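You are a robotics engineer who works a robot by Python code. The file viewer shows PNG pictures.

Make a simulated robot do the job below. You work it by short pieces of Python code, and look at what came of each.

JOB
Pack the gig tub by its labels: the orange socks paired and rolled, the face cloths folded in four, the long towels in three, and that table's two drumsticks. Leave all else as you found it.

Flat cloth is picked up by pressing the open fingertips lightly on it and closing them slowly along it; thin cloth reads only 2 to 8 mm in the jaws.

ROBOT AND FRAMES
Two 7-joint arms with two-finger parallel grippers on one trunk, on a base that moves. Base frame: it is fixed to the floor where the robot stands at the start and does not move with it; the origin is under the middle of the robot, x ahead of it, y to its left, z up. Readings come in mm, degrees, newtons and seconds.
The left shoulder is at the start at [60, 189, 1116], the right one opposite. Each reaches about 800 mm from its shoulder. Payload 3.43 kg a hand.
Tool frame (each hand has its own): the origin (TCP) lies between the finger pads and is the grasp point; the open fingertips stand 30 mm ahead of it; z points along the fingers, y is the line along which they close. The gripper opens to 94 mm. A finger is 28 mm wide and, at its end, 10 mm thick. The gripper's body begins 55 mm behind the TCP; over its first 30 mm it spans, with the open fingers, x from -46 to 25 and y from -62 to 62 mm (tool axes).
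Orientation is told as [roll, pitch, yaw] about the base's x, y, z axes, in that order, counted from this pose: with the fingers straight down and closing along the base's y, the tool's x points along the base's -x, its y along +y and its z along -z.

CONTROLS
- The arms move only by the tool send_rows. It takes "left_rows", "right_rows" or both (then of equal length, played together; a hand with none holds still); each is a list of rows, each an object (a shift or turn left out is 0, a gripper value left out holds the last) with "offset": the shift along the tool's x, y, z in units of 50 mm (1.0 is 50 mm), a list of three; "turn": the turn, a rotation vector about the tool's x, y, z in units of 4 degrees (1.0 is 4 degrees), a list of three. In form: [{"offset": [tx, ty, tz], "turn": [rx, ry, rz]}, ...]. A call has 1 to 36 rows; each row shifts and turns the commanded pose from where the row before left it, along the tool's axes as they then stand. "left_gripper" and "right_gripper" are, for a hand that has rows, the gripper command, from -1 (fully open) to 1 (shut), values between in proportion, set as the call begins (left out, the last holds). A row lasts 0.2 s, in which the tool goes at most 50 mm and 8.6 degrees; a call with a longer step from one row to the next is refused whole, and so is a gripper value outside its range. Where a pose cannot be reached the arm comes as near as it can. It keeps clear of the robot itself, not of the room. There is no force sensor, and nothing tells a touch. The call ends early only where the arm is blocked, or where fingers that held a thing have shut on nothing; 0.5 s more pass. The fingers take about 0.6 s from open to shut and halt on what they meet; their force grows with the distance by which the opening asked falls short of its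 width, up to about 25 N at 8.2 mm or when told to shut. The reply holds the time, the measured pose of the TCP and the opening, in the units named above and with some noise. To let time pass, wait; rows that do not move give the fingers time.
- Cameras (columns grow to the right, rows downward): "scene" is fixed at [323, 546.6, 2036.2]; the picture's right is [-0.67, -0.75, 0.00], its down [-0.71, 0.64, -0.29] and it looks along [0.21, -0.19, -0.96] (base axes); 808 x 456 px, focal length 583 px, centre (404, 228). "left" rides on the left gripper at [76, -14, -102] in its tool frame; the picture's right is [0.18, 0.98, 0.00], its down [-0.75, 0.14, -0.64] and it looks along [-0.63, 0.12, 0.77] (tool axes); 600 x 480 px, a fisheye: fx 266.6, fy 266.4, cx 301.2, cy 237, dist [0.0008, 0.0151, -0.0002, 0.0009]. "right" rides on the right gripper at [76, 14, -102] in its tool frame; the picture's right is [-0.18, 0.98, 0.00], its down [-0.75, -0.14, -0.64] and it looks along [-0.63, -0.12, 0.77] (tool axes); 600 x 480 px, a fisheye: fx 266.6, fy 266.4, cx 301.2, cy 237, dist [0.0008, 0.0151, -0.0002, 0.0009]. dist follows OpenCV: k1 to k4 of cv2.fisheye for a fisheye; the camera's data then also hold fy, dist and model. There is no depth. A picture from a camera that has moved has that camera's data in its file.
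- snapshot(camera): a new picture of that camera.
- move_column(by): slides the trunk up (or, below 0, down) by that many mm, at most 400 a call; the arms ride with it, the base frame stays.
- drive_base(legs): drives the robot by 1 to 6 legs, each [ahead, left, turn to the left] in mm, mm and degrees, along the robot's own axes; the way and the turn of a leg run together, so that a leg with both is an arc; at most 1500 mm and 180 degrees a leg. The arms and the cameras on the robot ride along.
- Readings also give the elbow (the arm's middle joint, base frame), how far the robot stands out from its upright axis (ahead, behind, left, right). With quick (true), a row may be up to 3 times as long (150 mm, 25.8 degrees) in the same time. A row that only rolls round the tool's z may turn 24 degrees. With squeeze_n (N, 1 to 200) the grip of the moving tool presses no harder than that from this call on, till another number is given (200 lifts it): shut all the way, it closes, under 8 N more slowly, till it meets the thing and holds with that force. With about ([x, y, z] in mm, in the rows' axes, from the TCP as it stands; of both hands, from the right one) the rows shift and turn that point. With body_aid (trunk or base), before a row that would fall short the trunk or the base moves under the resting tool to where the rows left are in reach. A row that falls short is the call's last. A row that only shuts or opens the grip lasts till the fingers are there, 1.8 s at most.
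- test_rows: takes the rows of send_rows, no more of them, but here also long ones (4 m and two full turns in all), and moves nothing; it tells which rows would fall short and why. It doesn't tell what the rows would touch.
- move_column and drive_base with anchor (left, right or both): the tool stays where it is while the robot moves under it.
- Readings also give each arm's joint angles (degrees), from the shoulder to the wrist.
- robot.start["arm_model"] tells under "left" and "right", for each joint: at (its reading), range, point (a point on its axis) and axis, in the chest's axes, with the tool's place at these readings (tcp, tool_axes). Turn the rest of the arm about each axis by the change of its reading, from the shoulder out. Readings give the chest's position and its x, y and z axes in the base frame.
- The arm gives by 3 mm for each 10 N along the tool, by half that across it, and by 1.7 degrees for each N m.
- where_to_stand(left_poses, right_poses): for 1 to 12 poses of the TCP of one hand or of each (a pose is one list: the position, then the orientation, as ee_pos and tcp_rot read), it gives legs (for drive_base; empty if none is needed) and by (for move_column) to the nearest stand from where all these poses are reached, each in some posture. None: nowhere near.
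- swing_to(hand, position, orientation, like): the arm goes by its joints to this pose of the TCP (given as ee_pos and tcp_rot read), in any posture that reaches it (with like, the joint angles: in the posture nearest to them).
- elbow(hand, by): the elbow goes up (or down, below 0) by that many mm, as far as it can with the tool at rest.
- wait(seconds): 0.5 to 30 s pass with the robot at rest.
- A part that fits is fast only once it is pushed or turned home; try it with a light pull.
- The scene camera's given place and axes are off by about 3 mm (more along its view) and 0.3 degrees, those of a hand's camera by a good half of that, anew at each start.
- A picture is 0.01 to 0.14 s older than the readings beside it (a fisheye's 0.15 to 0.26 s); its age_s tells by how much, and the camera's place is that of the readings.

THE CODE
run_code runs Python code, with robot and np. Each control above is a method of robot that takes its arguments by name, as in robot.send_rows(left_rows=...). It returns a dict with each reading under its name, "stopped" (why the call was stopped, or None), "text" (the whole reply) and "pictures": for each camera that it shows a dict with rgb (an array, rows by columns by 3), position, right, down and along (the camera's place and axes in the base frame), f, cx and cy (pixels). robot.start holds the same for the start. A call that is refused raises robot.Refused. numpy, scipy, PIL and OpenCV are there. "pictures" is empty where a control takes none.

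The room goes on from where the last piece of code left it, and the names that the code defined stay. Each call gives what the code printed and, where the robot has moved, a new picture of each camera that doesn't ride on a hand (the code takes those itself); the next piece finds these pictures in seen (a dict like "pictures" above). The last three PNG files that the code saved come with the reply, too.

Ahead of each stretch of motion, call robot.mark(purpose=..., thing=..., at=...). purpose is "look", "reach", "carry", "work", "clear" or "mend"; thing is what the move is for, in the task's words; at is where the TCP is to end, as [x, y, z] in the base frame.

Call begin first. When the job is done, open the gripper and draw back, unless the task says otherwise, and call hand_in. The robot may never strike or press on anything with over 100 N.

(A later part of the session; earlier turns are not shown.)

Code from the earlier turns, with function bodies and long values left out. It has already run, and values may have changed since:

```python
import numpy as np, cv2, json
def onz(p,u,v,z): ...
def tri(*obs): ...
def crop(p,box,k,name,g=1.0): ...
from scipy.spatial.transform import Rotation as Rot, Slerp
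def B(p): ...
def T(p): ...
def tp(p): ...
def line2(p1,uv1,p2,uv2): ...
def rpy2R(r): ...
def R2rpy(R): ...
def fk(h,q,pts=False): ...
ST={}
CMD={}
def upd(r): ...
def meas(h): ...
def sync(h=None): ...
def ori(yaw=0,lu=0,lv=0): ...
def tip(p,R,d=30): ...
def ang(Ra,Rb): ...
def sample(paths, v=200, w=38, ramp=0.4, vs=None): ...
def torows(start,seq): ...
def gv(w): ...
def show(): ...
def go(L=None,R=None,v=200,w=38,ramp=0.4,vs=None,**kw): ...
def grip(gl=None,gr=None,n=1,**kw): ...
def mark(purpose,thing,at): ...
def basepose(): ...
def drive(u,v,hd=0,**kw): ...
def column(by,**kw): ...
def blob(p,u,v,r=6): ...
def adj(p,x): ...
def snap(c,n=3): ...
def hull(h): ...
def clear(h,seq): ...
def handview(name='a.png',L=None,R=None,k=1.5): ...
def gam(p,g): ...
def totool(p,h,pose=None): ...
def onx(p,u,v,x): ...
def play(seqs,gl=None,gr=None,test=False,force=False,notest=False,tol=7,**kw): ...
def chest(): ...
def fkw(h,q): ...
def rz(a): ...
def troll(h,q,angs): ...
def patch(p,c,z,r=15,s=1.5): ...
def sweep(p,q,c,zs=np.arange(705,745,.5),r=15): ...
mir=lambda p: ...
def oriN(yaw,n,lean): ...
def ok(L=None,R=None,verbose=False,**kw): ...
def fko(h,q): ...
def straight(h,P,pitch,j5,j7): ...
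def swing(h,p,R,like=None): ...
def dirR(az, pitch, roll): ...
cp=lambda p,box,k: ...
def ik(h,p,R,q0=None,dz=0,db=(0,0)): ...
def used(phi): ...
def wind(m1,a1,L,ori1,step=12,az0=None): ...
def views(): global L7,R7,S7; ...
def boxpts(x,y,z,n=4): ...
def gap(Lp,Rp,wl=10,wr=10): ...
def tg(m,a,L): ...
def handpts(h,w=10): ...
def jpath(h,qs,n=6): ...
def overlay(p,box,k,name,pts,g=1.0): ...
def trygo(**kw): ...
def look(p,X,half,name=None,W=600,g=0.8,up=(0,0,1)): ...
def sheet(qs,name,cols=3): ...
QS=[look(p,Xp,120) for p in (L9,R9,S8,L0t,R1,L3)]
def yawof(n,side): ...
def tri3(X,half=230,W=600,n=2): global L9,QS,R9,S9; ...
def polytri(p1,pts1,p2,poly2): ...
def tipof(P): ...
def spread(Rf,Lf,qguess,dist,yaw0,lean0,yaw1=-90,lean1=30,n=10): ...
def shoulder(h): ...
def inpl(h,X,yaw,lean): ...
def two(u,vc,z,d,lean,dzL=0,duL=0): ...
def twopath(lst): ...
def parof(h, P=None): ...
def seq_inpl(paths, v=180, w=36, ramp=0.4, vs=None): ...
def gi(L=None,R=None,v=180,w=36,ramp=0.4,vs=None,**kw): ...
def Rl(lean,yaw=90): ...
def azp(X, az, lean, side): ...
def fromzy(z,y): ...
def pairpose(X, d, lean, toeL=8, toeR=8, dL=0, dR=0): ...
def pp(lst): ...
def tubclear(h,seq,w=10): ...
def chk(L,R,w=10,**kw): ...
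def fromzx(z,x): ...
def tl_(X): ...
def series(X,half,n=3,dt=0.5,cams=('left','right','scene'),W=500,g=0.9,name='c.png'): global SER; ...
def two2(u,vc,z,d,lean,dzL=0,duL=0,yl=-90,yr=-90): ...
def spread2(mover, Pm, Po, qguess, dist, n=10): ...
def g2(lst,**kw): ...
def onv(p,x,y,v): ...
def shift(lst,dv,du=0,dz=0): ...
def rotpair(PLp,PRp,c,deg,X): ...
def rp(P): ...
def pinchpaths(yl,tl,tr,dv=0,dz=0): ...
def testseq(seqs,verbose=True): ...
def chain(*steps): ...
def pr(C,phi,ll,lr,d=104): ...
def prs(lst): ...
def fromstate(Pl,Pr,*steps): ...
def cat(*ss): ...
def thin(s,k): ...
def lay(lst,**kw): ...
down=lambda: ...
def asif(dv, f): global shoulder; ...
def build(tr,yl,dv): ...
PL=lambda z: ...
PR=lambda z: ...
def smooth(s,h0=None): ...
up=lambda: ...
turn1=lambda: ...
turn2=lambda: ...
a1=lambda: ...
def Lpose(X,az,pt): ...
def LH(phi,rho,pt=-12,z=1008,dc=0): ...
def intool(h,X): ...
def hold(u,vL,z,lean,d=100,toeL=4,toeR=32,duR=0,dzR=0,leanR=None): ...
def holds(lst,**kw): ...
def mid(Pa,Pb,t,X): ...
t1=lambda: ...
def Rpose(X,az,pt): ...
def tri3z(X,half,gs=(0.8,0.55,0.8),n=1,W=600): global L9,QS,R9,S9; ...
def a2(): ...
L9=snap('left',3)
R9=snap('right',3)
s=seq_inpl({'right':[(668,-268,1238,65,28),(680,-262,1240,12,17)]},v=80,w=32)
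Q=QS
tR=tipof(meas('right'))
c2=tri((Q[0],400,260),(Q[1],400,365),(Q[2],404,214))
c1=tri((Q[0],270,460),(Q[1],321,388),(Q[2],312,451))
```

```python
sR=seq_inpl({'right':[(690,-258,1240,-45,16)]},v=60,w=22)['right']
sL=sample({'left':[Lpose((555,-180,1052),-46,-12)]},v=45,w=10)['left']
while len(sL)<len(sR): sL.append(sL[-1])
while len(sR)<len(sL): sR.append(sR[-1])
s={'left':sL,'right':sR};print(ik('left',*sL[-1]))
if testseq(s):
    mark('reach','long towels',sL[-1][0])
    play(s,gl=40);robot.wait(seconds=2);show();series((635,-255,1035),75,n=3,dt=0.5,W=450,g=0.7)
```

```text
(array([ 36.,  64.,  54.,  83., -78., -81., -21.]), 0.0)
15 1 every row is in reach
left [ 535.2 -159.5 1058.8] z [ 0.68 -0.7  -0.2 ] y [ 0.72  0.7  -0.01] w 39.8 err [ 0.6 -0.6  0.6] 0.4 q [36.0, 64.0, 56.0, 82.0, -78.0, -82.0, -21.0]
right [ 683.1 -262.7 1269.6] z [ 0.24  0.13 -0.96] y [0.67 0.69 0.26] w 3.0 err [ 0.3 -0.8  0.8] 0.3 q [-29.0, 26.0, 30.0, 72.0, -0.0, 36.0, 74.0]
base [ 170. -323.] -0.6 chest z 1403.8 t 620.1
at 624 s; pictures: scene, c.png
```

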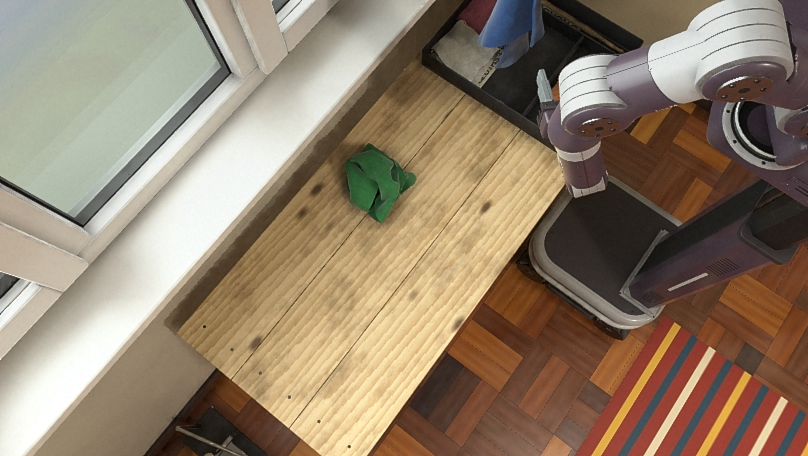

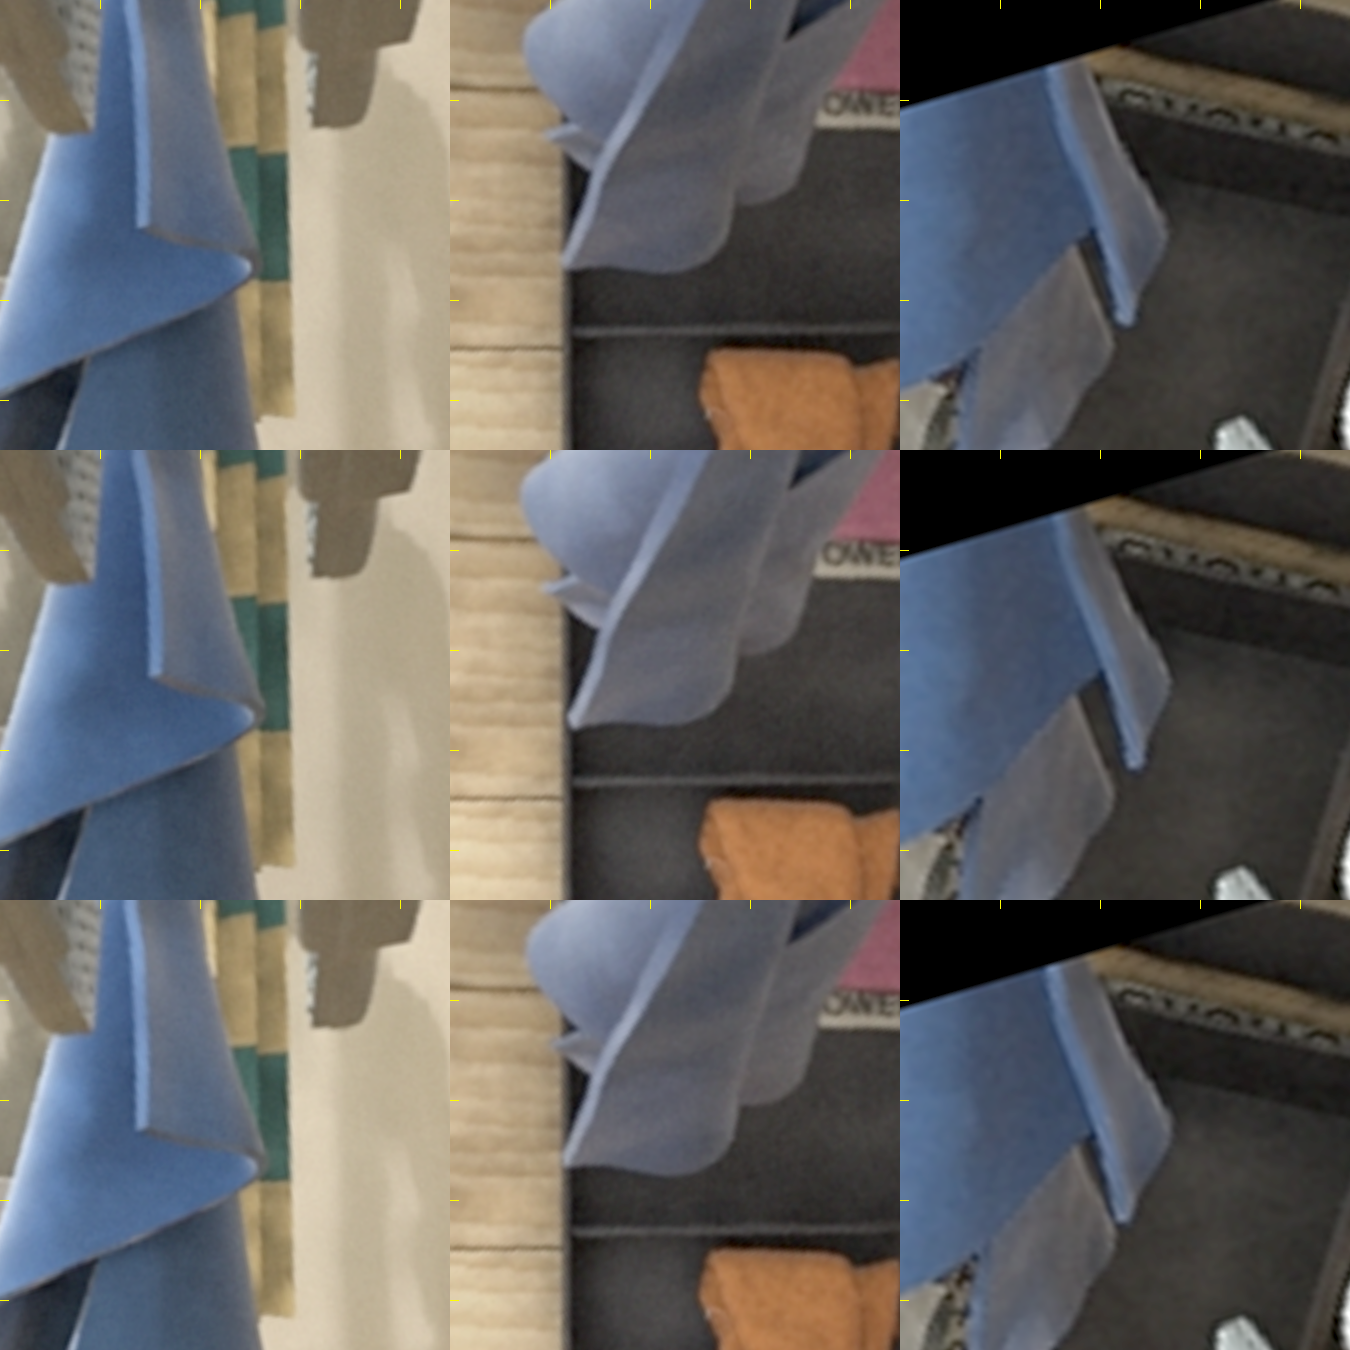

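```python
for Q,a,b,c in ((SER[0],(143,227),(120,268),(228,325)),(SER[1],(156,227),(125,277),(235,320)),(SER[2],(142,230),(120,266),(222,322))):
    print(tri((Q[0],*a),(Q[1],*b),(Q[2],*c)))
Q=SER[2]
Eb=polytri(Q[0],[(170,236),(200,242),(235,250),(260,265)],Q[1],[(120,266),(170,267),(220,275),(260,265),(285,240),(290,200)])
Et=polytri(Q[0],[(141,180),(139,120),(134,60)],Q[1],[(120,266),(135,215),(150,165),(190,105),(225,40)])
R9=snap('right',3);L9=snap('left',1)
Y=[look(R9,meas('right')[0]+meas('right')[1][:,2]*20,45,W=600,g=0.7),look(L9,tipof(meas('right'))-np.array([0,0,60]),120,W=600,g=0.7)];sheet(Y,'c.png',2)
```

```text
(array([ 623. , -217.8, 1030.9]), [3.9, 3.5, 0.7])
(array([ 620.6, -220. , 1031.2]), [3.4, 3.5, 1.3])
(array([ 624.5, -218.3, 1030.5]), [3.7, 3.8, 1.5])
(170, 236) (array([ 621.3, -221.3, 1028.1]), [0.1, 0.1]) [123. 266.]
(200, 242) (array([ 621.2, -232.6, 1027. ]), [0.1, 0.1]) [156. 267.]
(235, 250) (array([ 619.9, -245.7, 1025.2]), [0.0, 0.0]) [194. 271.]
(260, 265) (array([ 618.5, -255. , 1020.9]), [0.0, 0.0]) [220. 275.]
(141, 180) (array([ 642.9, -226.3, 1047.9]), [0.0, 0.0]) [140. 197.]
(139, 120) (array([ 644.9, -226.6, 1067.9]), [0.0, 0.0]) [144. 184.]
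(134, 60) (array([ 665.3, -238.5, 1095.7]), [0.0, 0.0]) [193. 100.]
at 624 s; pictures: c.png
```

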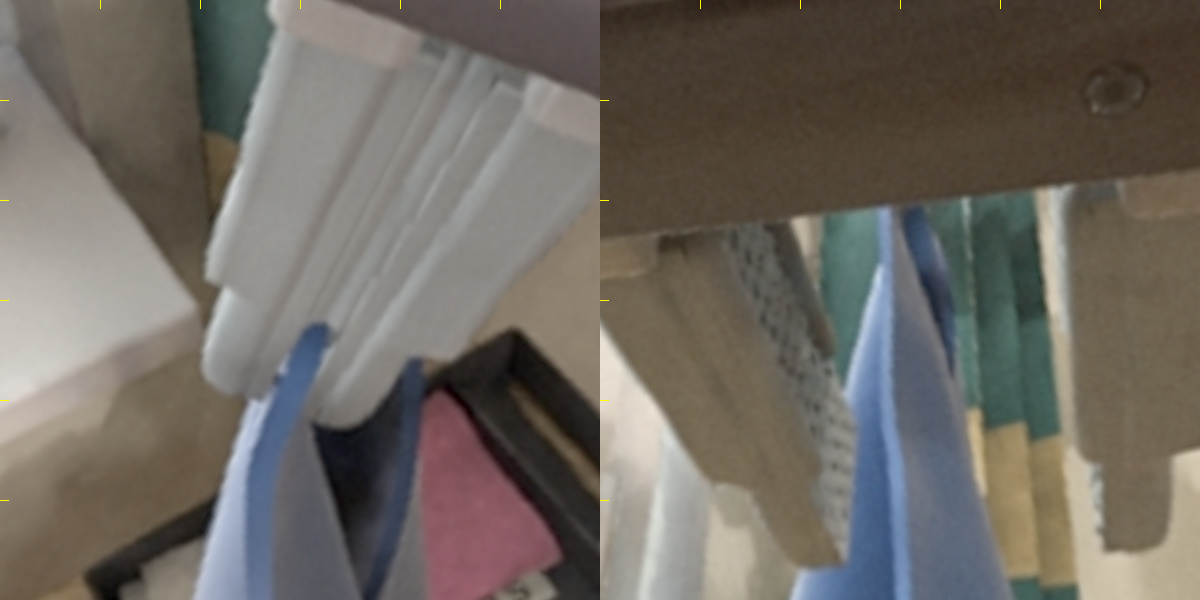

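```python
d=Lpose((0,0,0),-82,-10)[1][:,2];tt=np.array([0.33,-0.15,0.93])
Rg=fromzx(d,-tt);G=np.array([625,-245,1034.])
Lw=[tip(G-d*75,Rg),tip(G-d*45,Rg)];s=sample({'left':Lw},v=90,w=26)
print(ik('left',*tip(G,Rg)))
if testseq(s) and ok(Lw+[tip(G,Rg)]):
    mark('reach','long towels',tip(G,Rg)[0])
    play(s,gl=34);show();series((625,-222,1035),50,n=2,dt=0.5,W=450,g=0.7)
```

```text
(array([  18.,   82.,   29.,   58., -102.,  -82.,   29.]), 0.0)
11 1 every row is in reach
left [ 615.  -173.1 1048.1] z [ 0.14 -0.98 -0.17] y [ 0.93  0.19 -0.3 ] w 33.8 err [ 0.2 -1.2  1.1] 0.3 q [25.0, 81.0, 28.0, 58.0, -108.0, -84.0, 29.0]
right [ 682.8 -262.5 1269.7] z [ 0.24  0.13 -0.96] y [0.67 0.69 0.26] w 3.0 err [ 0.1 -0.6  0.9] 0.3 q [-29.0, 26.0, 30.0, 72.0, -0.0, 36.0, 74.0]
base [ 170. -323.] -0.6 chest z 1403.8 t 626.3
at 627 s; pictures: scene, c.png
```

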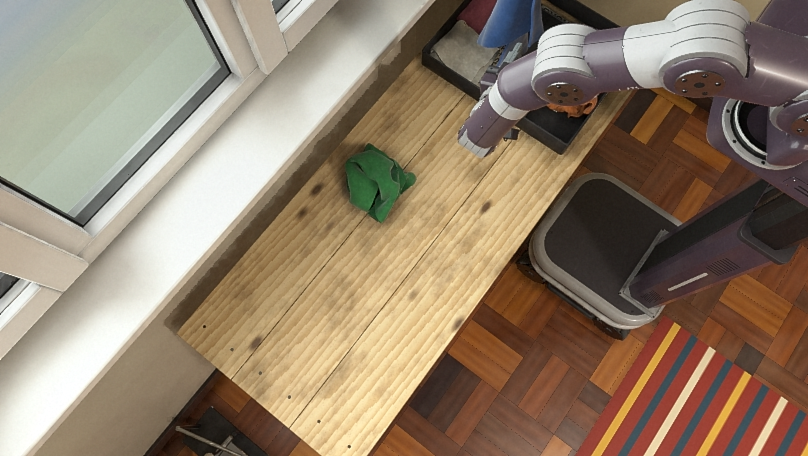

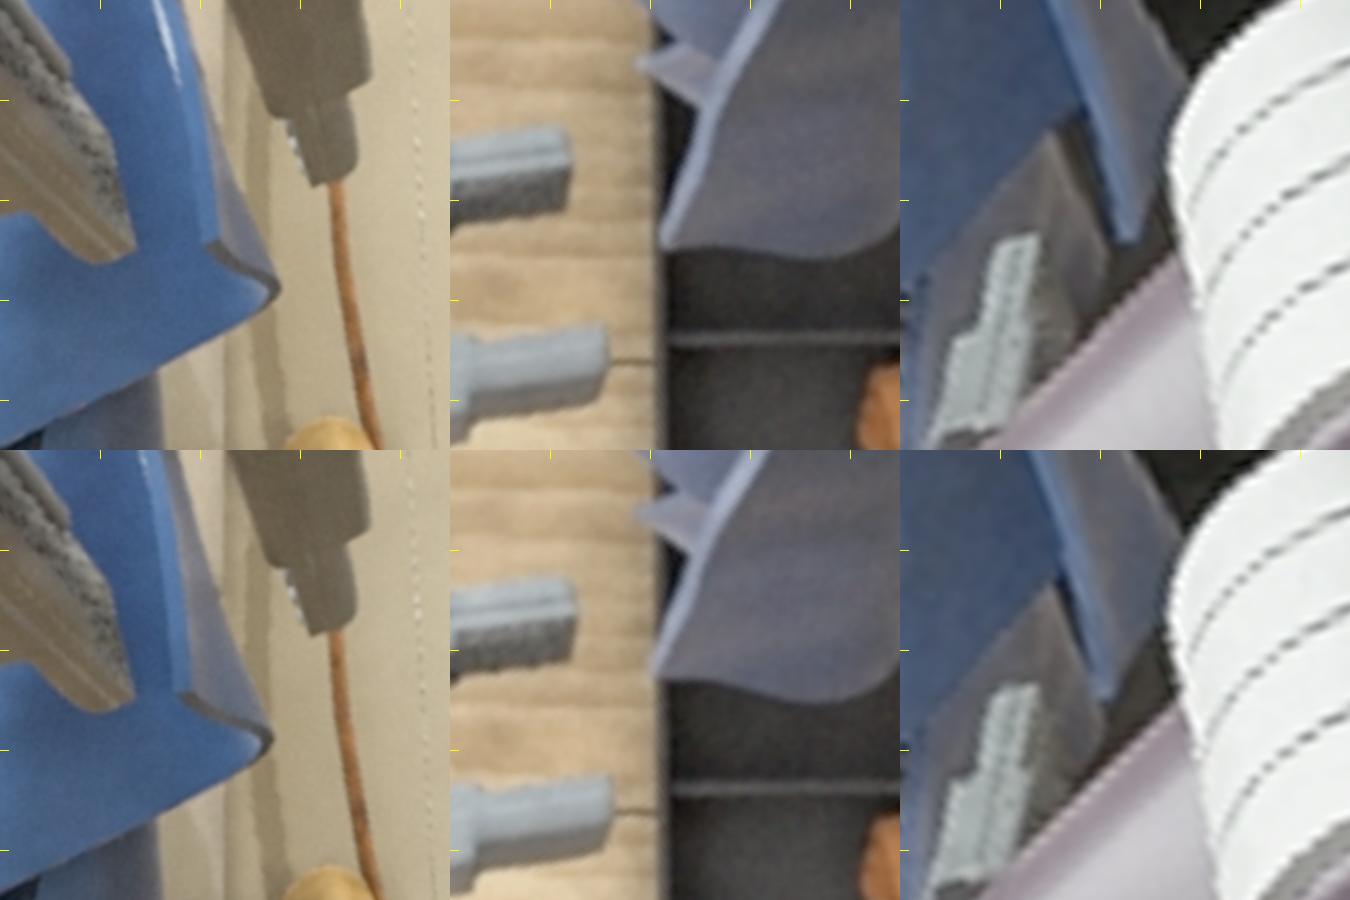

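```python
cs=[tri((Q[0],*a),(Q[1],*b)) for Q,a,b in ((SER[0],(210,243),(217,246)),(SER[1],(183,245),(207,225)))];print(cs)
ct=np.mean([intool('left',c[0]) for c in cs],0);print(ct)
p,Rm=CMD['left'];off=np.array([ct[0]-8,ct[1]-3,ct[2]-4]);print(off)
P=(p+Rm@off,Rm)
go([P],v=45);tri3z((625,-232,1035),50,gs=(0.7,0.7,0.7));show()
```

```text
[(array([ 623.6, -219. , 1030.3]), [3.4, 3.4]), (array([ 628.6, -216.5, 1029.6]), [3.7, 3.7])]
[ 8.15  7.5  48.2 ]
[ 0.15  4.5  44.2 ]
left [ 625.4 -215.  1039.8] z [ 0.14 -0.97 -0.17] y [ 0.93  0.19 -0.3 ] w 33.8 err [ 0.5 -0.9  2. ] 0.4 q [18.0, 82.0, 28.0, 58.0, -101.0, -82.0, 29.0]
right [ 682.8 -262.8 1269.8] z [ 0.24  0.13 -0.96] y [0.67 0.69 0.26] w 3.0 err [ 0.1 -0.9  1. ] 0.3 q [-29.0, 26.0, 30.0, 72.0, -0.0, 36.0, 74.0]
base [ 170. -323.] -0.6 chest z 1403.8 t 628.4
at 629 s; pictures: scene, b.png
```

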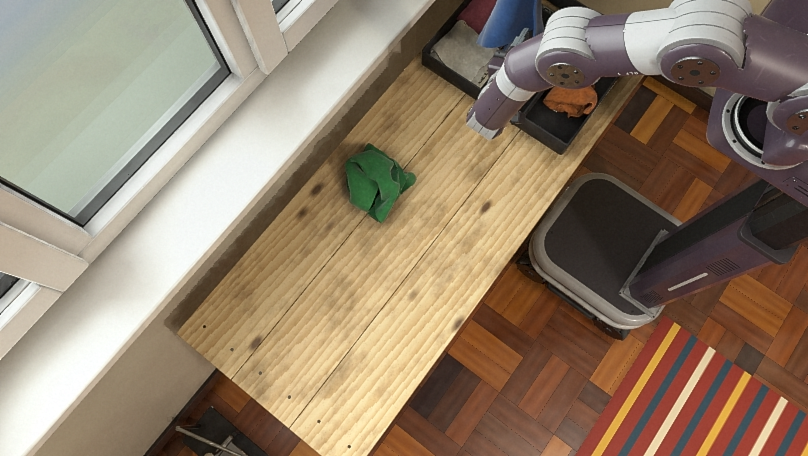

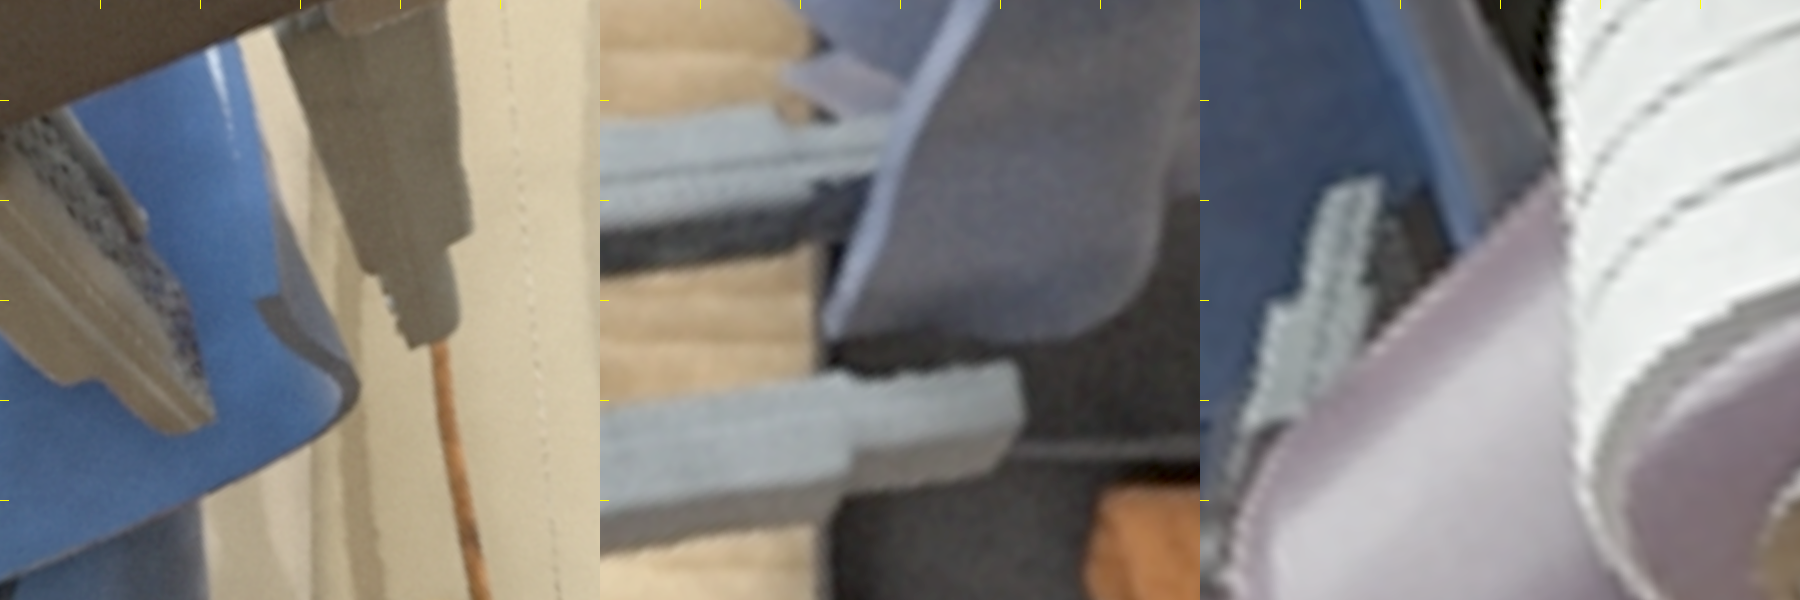

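```python
grip(gl=0,squeeze_n=25);show()
print(np.linalg.norm(tipof(meas('left'))-tipof(meas('right'))))
HL,HR=hold(725,-252,1205,50,208,8,30,0,14)
def spreadseq():
    sR1=seq_inpl({'right':[(700,-330,1240,-68,50)]},v=90,w=26,ramp=0.2)['right']
    save=CMD['right'];CMD['right']=sR1[-1]
    sR2=sample({'right':[mid(sR1[-1],HR,0.5,(712,-398,1236)),HR]},v=70,w=16,ramp=0.2)['right'];CMD['right']=save
    sR=sR1+sR2;N=len(sR)
    d0=tipof(CMD['left'])-tipof(CMD['right']);d1=tipof(HL)-tipof(HR);sl=Slerp([0,1],Rot.from_matrix([CMD['left'][1],HL[1]]))
    v0=tipof(CMD['right'])[1];v1=tipof(HR)[1];sL=[]
    om=np.arccos(d0@d1/np.linalg.norm(d0)/np.linalg.norm(d1))
    for i,b in enumerate(sR):
        t=(i+1)/N;t=t*t*(3-2*t)*0.5+0.5*t
        d=(np.sin((1-t)*om)*d0/np.linalg.norm(d0)+np.sin(t*om)*d1/np.linalg.norm(d1))/np.sin(om)
        ln=(1-t)*np.linalg.norm(d0)+t*np.linalg.norm(d1)-12*np.sin(np.pi*t)
        sL.append(tip(tipof(b)+d*ln,sl(t).as_matrix()))
    return {'left':sL,'right':sR}
s=spreadseq()
q=ST['right_joint angles'];ql=ST['left_joint angles']
for P,Q in list(zip(s['right'],s['left']))[::2]:
    q,e=ik('right',*P,q0=q);ql,el=ik('left',*Q,q0=ql);print(tipof(P).round(),tipof(Q).round(),q,e,ql,el)
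print(max(ang(a[1],b[1]) for h in s for a,b in zip([CMD[h]]+s[h],s[h])))
testseq(s)
```

```text
left [ 625.5 -215.1 1039.8] z [ 0.14 -0.97 -0.17] y [ 0.93  0.19 -0.3 ] w 6.0 err [ 0.5 -1.   2. ] 0.4 q [18.0, 83.0, 28.0, 58.0, -101.0, -82.0, 29.0]
right [ 682.9 -262.7 1269.8] z [ 0.24  0.13 -0.96] y [0.67 0.69 0.26] w 3.0 err [ 0.1 -0.8  1. ] 0.3 q [-29.0, 26.0, 30.0, 72.0, -0.0, 36.0, 74.0]
base [ 170. -323.] -0.6 chest z 1403.8 t 629.5
215.40552467220945
[ 691. -262. 1240.] [ 630. -240. 1034.] [-29.  25.  31.  74.   0.  33.  75.] 0.0 [  19.   81.   29.   59. -102.  -80.   28.] 0.0
[ 693. -280. 1240.] [ 635. -236. 1041.] [-27.  17.  37.  82.   0.  18.  79.] 0.0 [  19.   74.   32.   64. -101.  -75.   22.] 0.0
[ 696. -298. 1240.] [ 641. -229. 1051.] [-25.  11.  43.  88.  -1.   4.  83.] 0.0 [ 18.  66.  35.  70. -98. -68.  16.] 0.0
[ 698. -316. 1240.] [ 649. -220. 1067.] [-23.   7.  49.  93.   0. -11.  86.] 0.0 [ 18.  56.  38.  76. -94. -61.   8.] 0.0
[ 700. -330. 1240.] [ 657. -206. 1086.] [-21.   5.  53.  95.   0. -22.  89.] 0.0 [ 17.  46.  42.  82. -88. -54.  -1.] 0.0
[ 703. -348. 1240.] [ 667. -201. 1109.] [-17.   5.  52.  97. -13. -24. 100.] 0.0 [ 14.  36.  46.  87. -79. -47. -11.] 0.0
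[ 707. -373. 1238.] [ 680. -204. 1133.] [-11.   8.  49.  99. -27. -28. 111.] 0.0 [  9.  26.  51.  90. -66. -40. -22.] 0.0
[ 712. -396. 1236.] [ 692. -211. 1157.] [ -4.  11.  46. 101. -39. -32. 119.] 0.0 [  3.  16.  56.  90. -51. -33. -35.] 0.0
[ 716. -420. 1232.] [ 704. -223. 1179.] [  2.  14.  43. 101. -49. -37. 126.] 0.0 [ -4.   8.  62.  88. -32. -27. -50.] 0.0
[ 721. -443. 1225.] [ 716. -239. 1194.] [  7.  19.  41.  99. -57. -41. 131.] 0.0 [-10.   6.  64.  86. -10. -24. -71.] 0.0
[ 725. -460. 1219.] [ 725. -252. 1205.] [ 11.  22.  40.  98. -63. -44. 135.] 0.0 [-15.   7.  61.  87.   9. -25. -88.] 0.0
5.544211103748356
21 1 every row is in reach
at 630 s; pictures: scene
```

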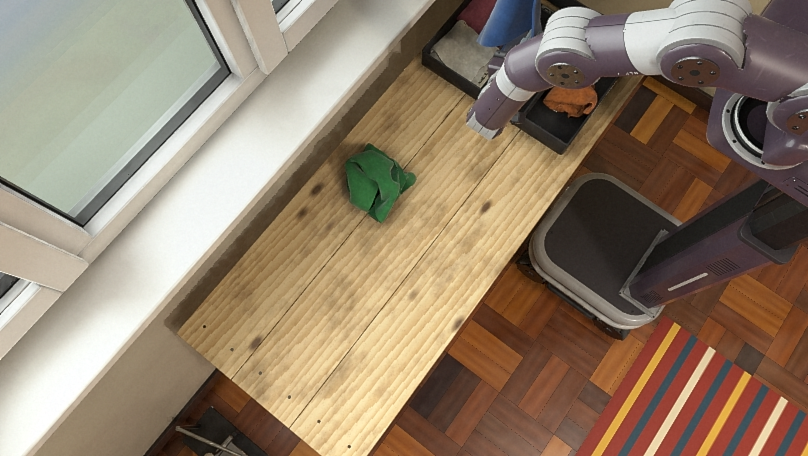

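```python
mark('carry','long towels',HL[0])
play(s);robot.wait(seconds=1);show();tri3z((725,-356,1010),240,gs=(0.7,0.7,0.7));handview('a.png',L9,R9)
```

```text
left [ 702.9 -249.6 1225.7] z [ 0.76 -0.14 -0.63] y [0.64 0.01 0.77] w 3.0 err [ 0.6 -1.8  1.6] 0.4 q [-15.0, 3.0, 69.0, 81.0, 10.0, -24.0, -89.0]
right [ 705.8 -477.3 1236. ] z [ 0.66  0.5  -0.55] y [ 0.64 -0.    0.77] w 3.0 err [ 0.7 -2.3  0.3] 0.2 q [11.0, 22.0, 41.0, 96.0, -62.0, -45.0, 134.0]
base [ 170. -323.] -0.6 chest z 1407.5 t 635.2
at 638 s; pictures: scene, b.png, a.png
```

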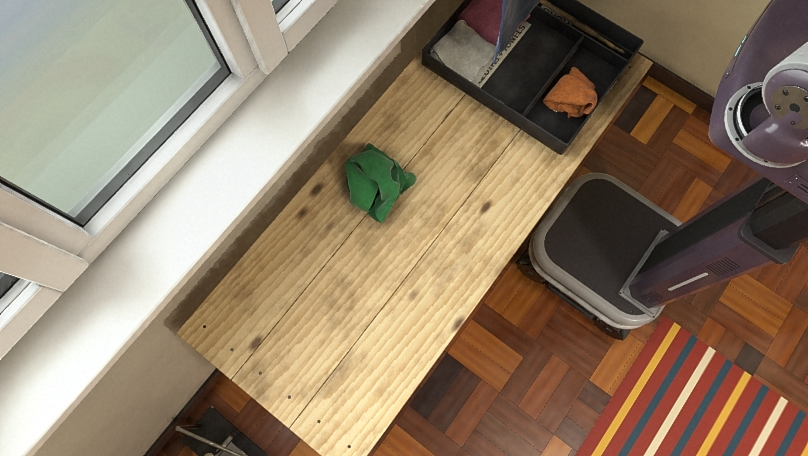

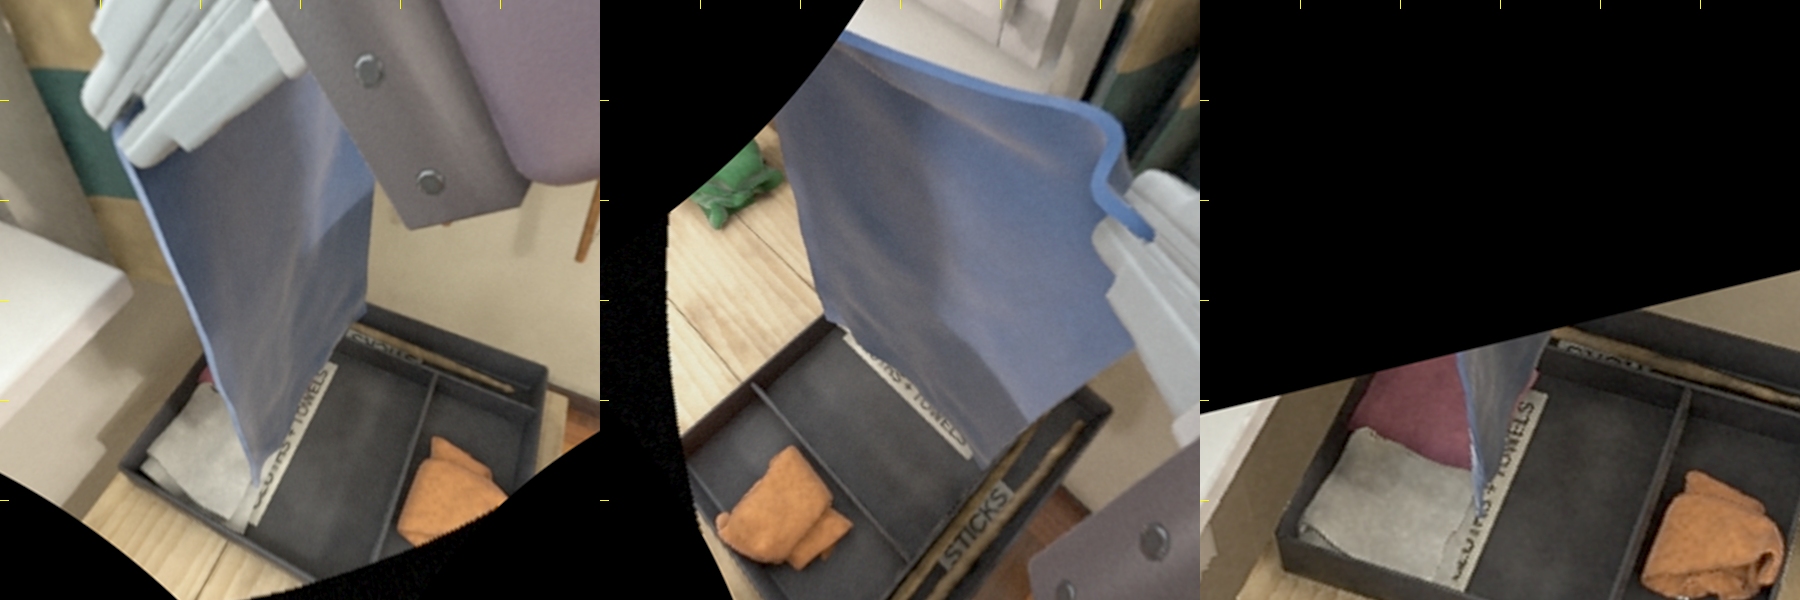

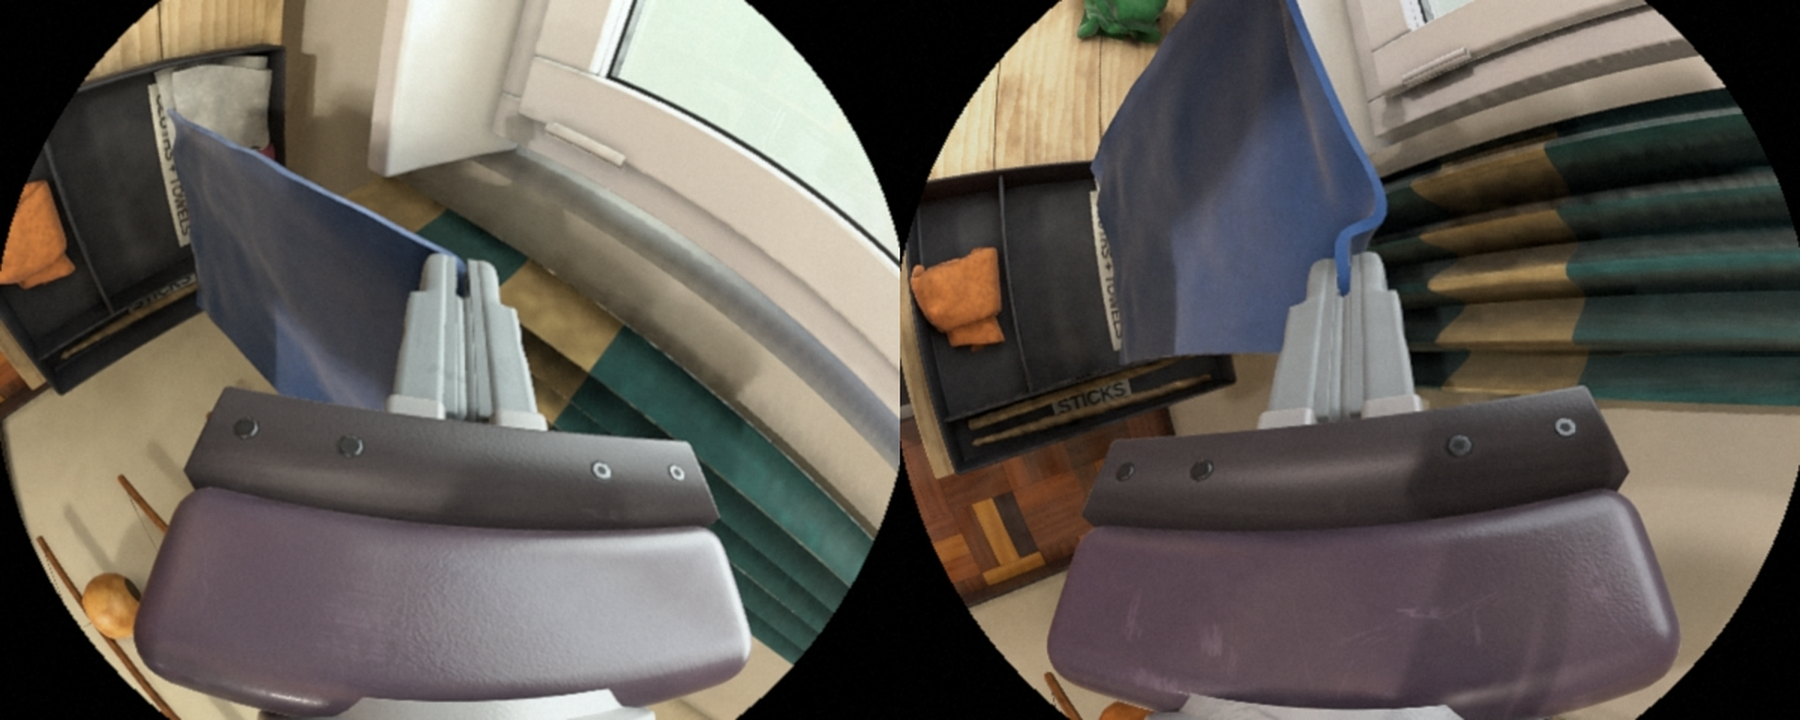

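```python
Q=QS
print('BL',tri((Q[0],256,486),(Q[1],226,318),(Q[2],281,516)),tri((Q[0],256,486),(Q[1],226,318)))
print('BR',tri((Q[0],366,312),(Q[1],385,465)))
for h in('left','right'): print(tipof(meas(h)).round())
print('left edge');polytri(Q[0],[(236,430),(212,350),(170,260),(140,190)],Q[1],[(226,318),(212,270),(195,200),(178,120),(170,80)])
print('right edge');polytri(Q[0],[(368,270),(372,220)],Q[1],[(385,465),(430,420),(480,385),(535,350)])
L9=snap('left',3)
Y=[look(L9,meas('left')[0]+meas('left')[1][:,2]*20,45,W=600,g=0.7),look(R9,meas('right')[0]+meas('right')[1][:,2]*30,60,W=600,g=0.7)];sheet(Y,'c.png',2)
```

```text
BL (array([ 708.1, -255. ,  850.6]), [10.7, 7.6, 3.3]) (array([ 710.5, -253.7,  845.8]), [9.0, 9.0])
BR (array([ 705.6, -495.1,  851.1]), [2.5, 2.5])
[ 726. -254. 1207.]
[ 726. -462. 1219.]
left edge
(236, 430) (array([ 714.9, -243.6, 1001.7]), [0.0, 0.0]) [202. 231.]
(212, 350) (array([ 719.8, -247.1, 1088.9]), [0.0, 0.0]) [186. 159.]
(170, 260) (array([ 726.9, -246.3, 1149.6]), [1.3, 1.3]) [170.  80.]
(140, 190) (array([ 729.9, -255.2, 1167.3]), [13.5, 13.5]) [170.  80.]
right edge
(368, 270) (array([ 709.1, -491.1,  927.4]), [0.2, 0.2]) [398. 452.]
(372, 220) (array([ 712.3, -487.4,  999.7]), [0.3, 0.3]) [416. 434.]
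at 638 s; pictures: c.png
```

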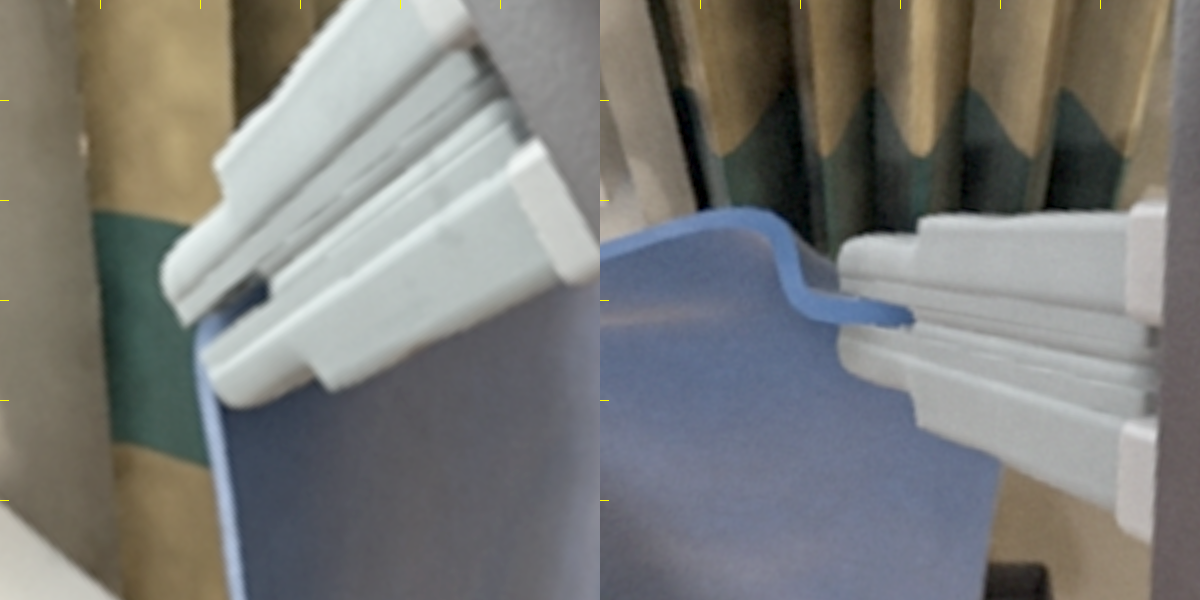

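```python
vL=-249
mark('carry','long towels',(765,vL,1130))
play(holds([(788,vL,1205,50,208,8,30,0,13)],v=55))
column(-92)
ph1=[(755,vL,1092,49,208,8,30,0,13),(710,vL,1068,48,208,8,30,0,13),(668,vL,1052,46,208,8,30,0,13)]
s=chain(lambda:holds(ph1,v=65))
if testseq(s):
    mark('work','long towels',(648,vL,1072))
    play(s);show();tri3z((715,-368,760),190,gs=(0.7,0.7,0.7),n=2)
```

```text
13 1 every row is in reach
left [ 647.  -243.7 1071.7] z [ 0.71 -0.14 -0.69] y [ 0.69 -0.01  0.72] w 3.0 err [ 0.4  1.2 -0.9] 0.4 q [-17.0, 4.0, 75.0, 85.0, 9.0, -32.0, -86.0]
right [ 650.6 -472.4 1082.7] z [ 0.62  0.51 -0.6 ] y [0.7  0.   0.72] w 3.0 err [ 1.3 -0.4 -0.3] 0.4 q [12.0, 25.0, 48.0, 100.0, -56.0, -49.0, 123.0]
base [ 170. -323.] -0.6 chest z 1313.1 t 647.2
at 648 s; pictures: scene, b.png
```

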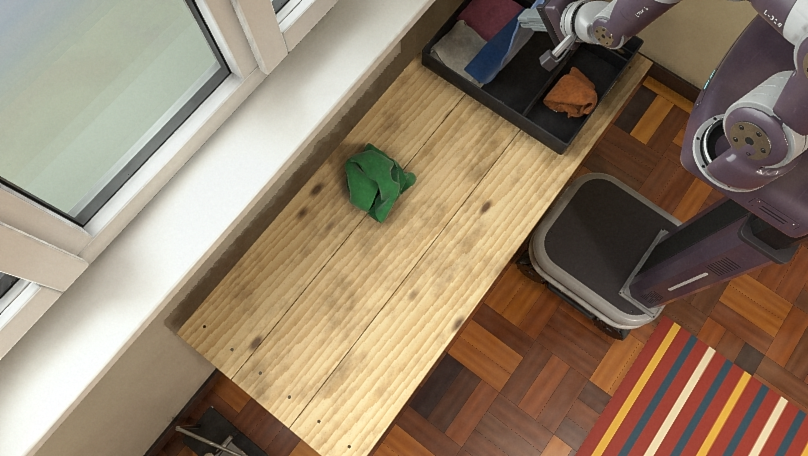

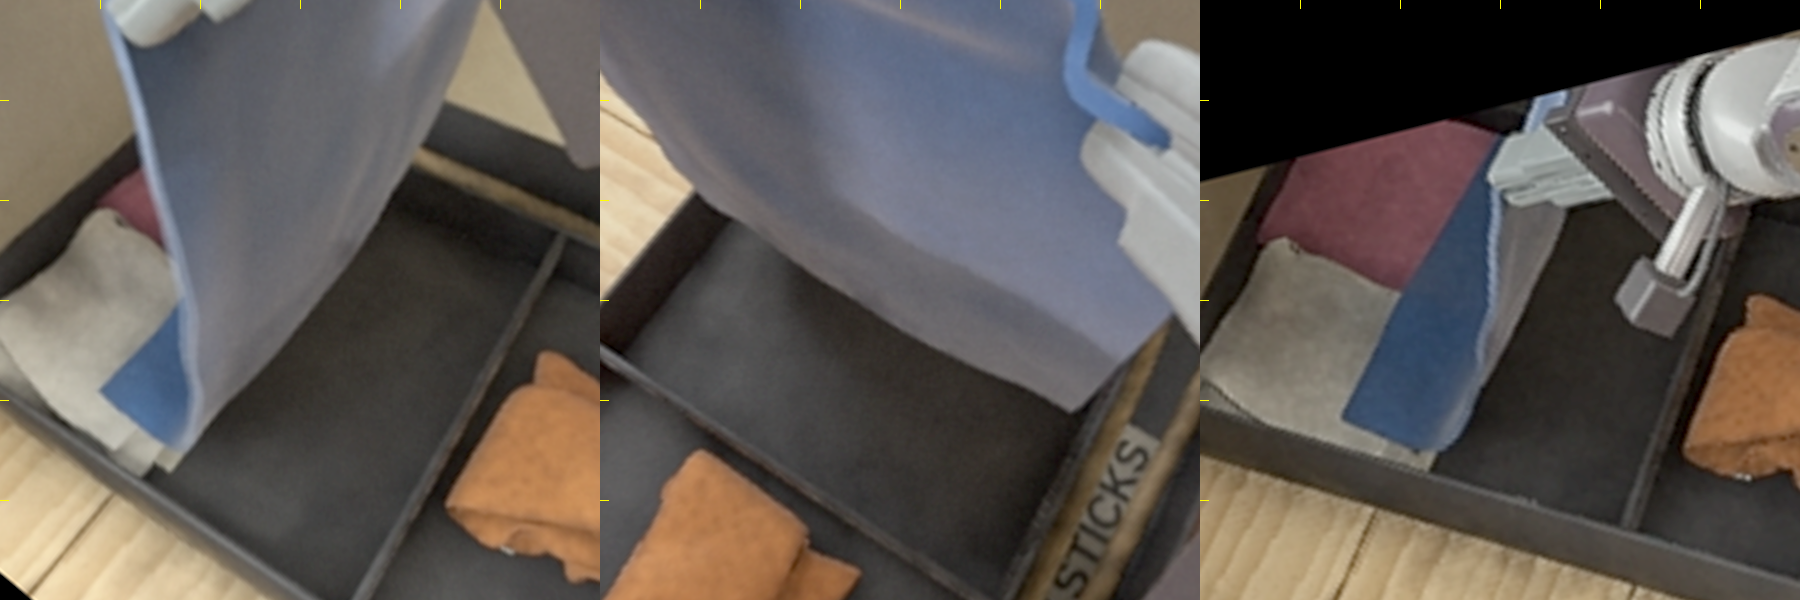

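```python
Q=QS
print(tri((Q[0],102,392),(Q[2],143,415)),onz(Q[2],143,415,742).round(),onz(Q[2],200,292,742).round(),onz(Q[2],285,150,742).round())
print('right belly',onz(Q[1],473,410,735).round(),onz(Q[1],473,410,760).round(), 'left belly',tri((Q[0],183,450),(Q[2],240,452)))
```

```text
(array([ 774.4, -250.6,  764.2]), [2.2, 2.2]) [ 782. -265.  742.] [ 782. -364.  742.] [ 769. -492.  742.]
right belly [ 718. -495.  735.] [ 710. -493.  760.] left belly (array([ 710.9, -246.9,  764.9]), [0.1, 0.1])
at 648 s; pictures: none, as the robot has not moved
```

```python
s=holds([(636,vL,1048,43,208,8,30,0,13)],v=45)
if testseq(s):
    play(s);show();tri3z((700,-368,750),190,gs=(0.7,0.7,0.7),n=2)
```

```text
6 1 every row is in reach
left [ 615.7 -243.7 1068. ] z [ 0.68 -0.14 -0.72] y [ 0.73 -0.    0.69] w 3.0 err [ 0.   1.1 -1.7] 0.4 q [-18.0, 1.0, 76.0, 91.0, 9.0, -32.0, -85.0]
right [ 619.5 -472.7 1079.9] z [ 0.59  0.5  -0.63] y [0.73 0.   0.68] w 3.0 err [ 1.2 -0.7 -0.1] 0.1 q [13.0, 22.0, 49.0, 105.0, -56.0, -48.0, 122.0]
base [ 170. -323.] -0.6 chest z 1312.9 t 649.8
at 651 s; pictures: scene, b.png
```

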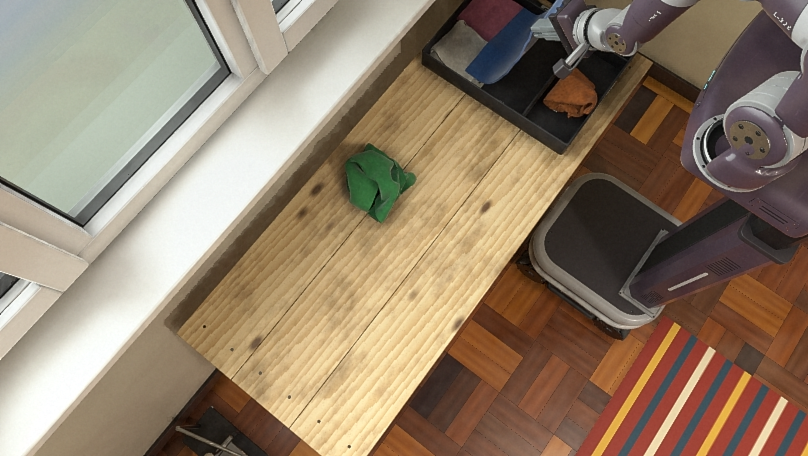

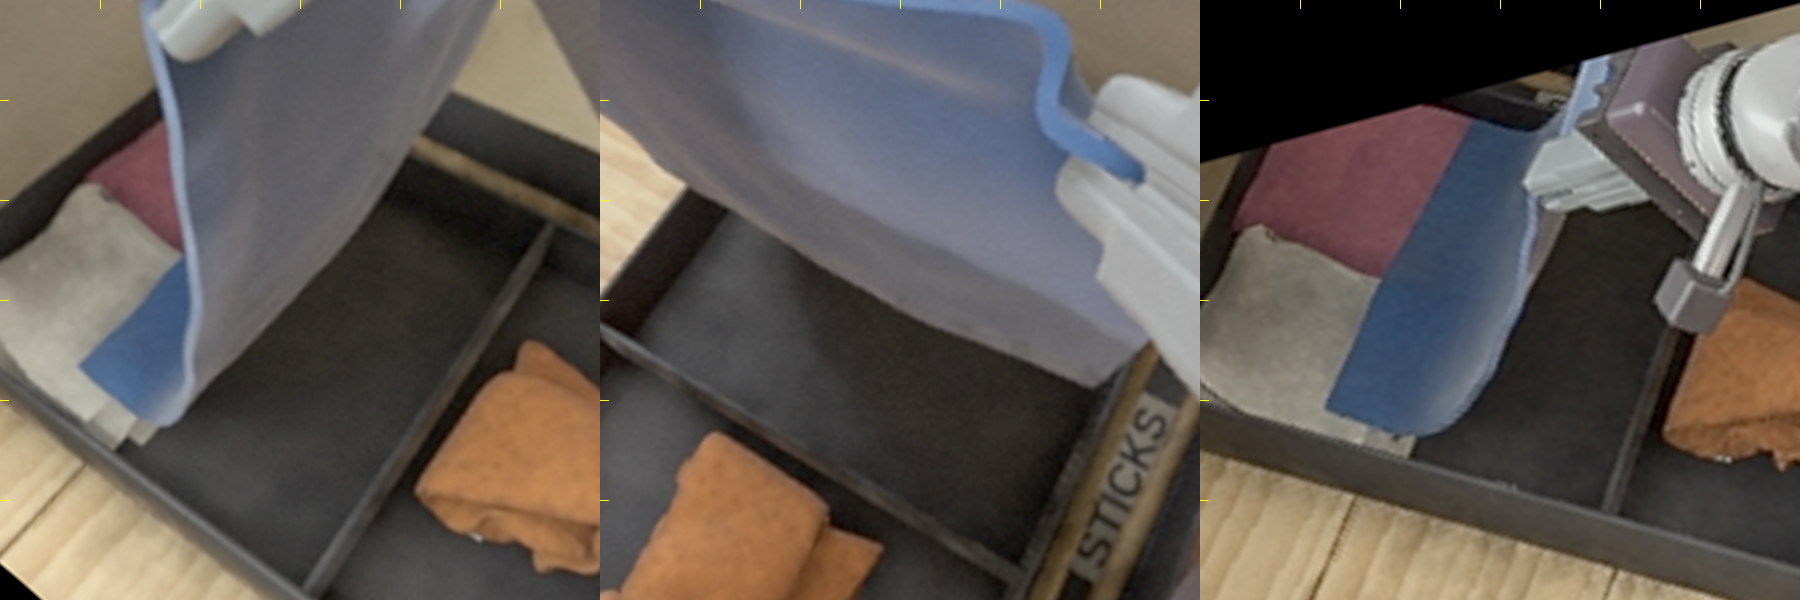

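```python
Q=QS
print(onz(Q[2],126,409,742).round(),onz(Q[2],180,280,742).round(),onz(Q[2],275,120,742).round())
s=holds([(620,vL,1068,40,208,8,30,0,13)],v=40)
if testseq(s):
    play(s);show();tri3z((700,-368,750),190,gs=(0.7,0.7,0.7),n=2)
```

```text
[ 778. -261.  742.] [ 780. -364.  742.] [ 764. -507.  742.]
6 1 every row is in reach
left [ 600.3 -243.8 1089.3] z [ 0.64 -0.14 -0.76] y [ 0.76 -0.    0.65] w 3.0 err [-0.6  1.  -1.5] 0.4 q [-19.0, -4.0, 72.0, 98.0, 10.0, -27.0, -85.0]
right [ 604.4 -472.1 1100.2] z [ 0.56  0.5  -0.66] y [0.77 0.   0.64] w 3.0 err [ 1.1 -0.1 -0.7] 0.2 q [13.0, 16.0, 48.0, 110.0, -60.0, -45.0, 128.0]
base [ 170. -323.] -0.6 chest z 1312.5 t 652.5
at 654 s; pictures: scene, b.png
```

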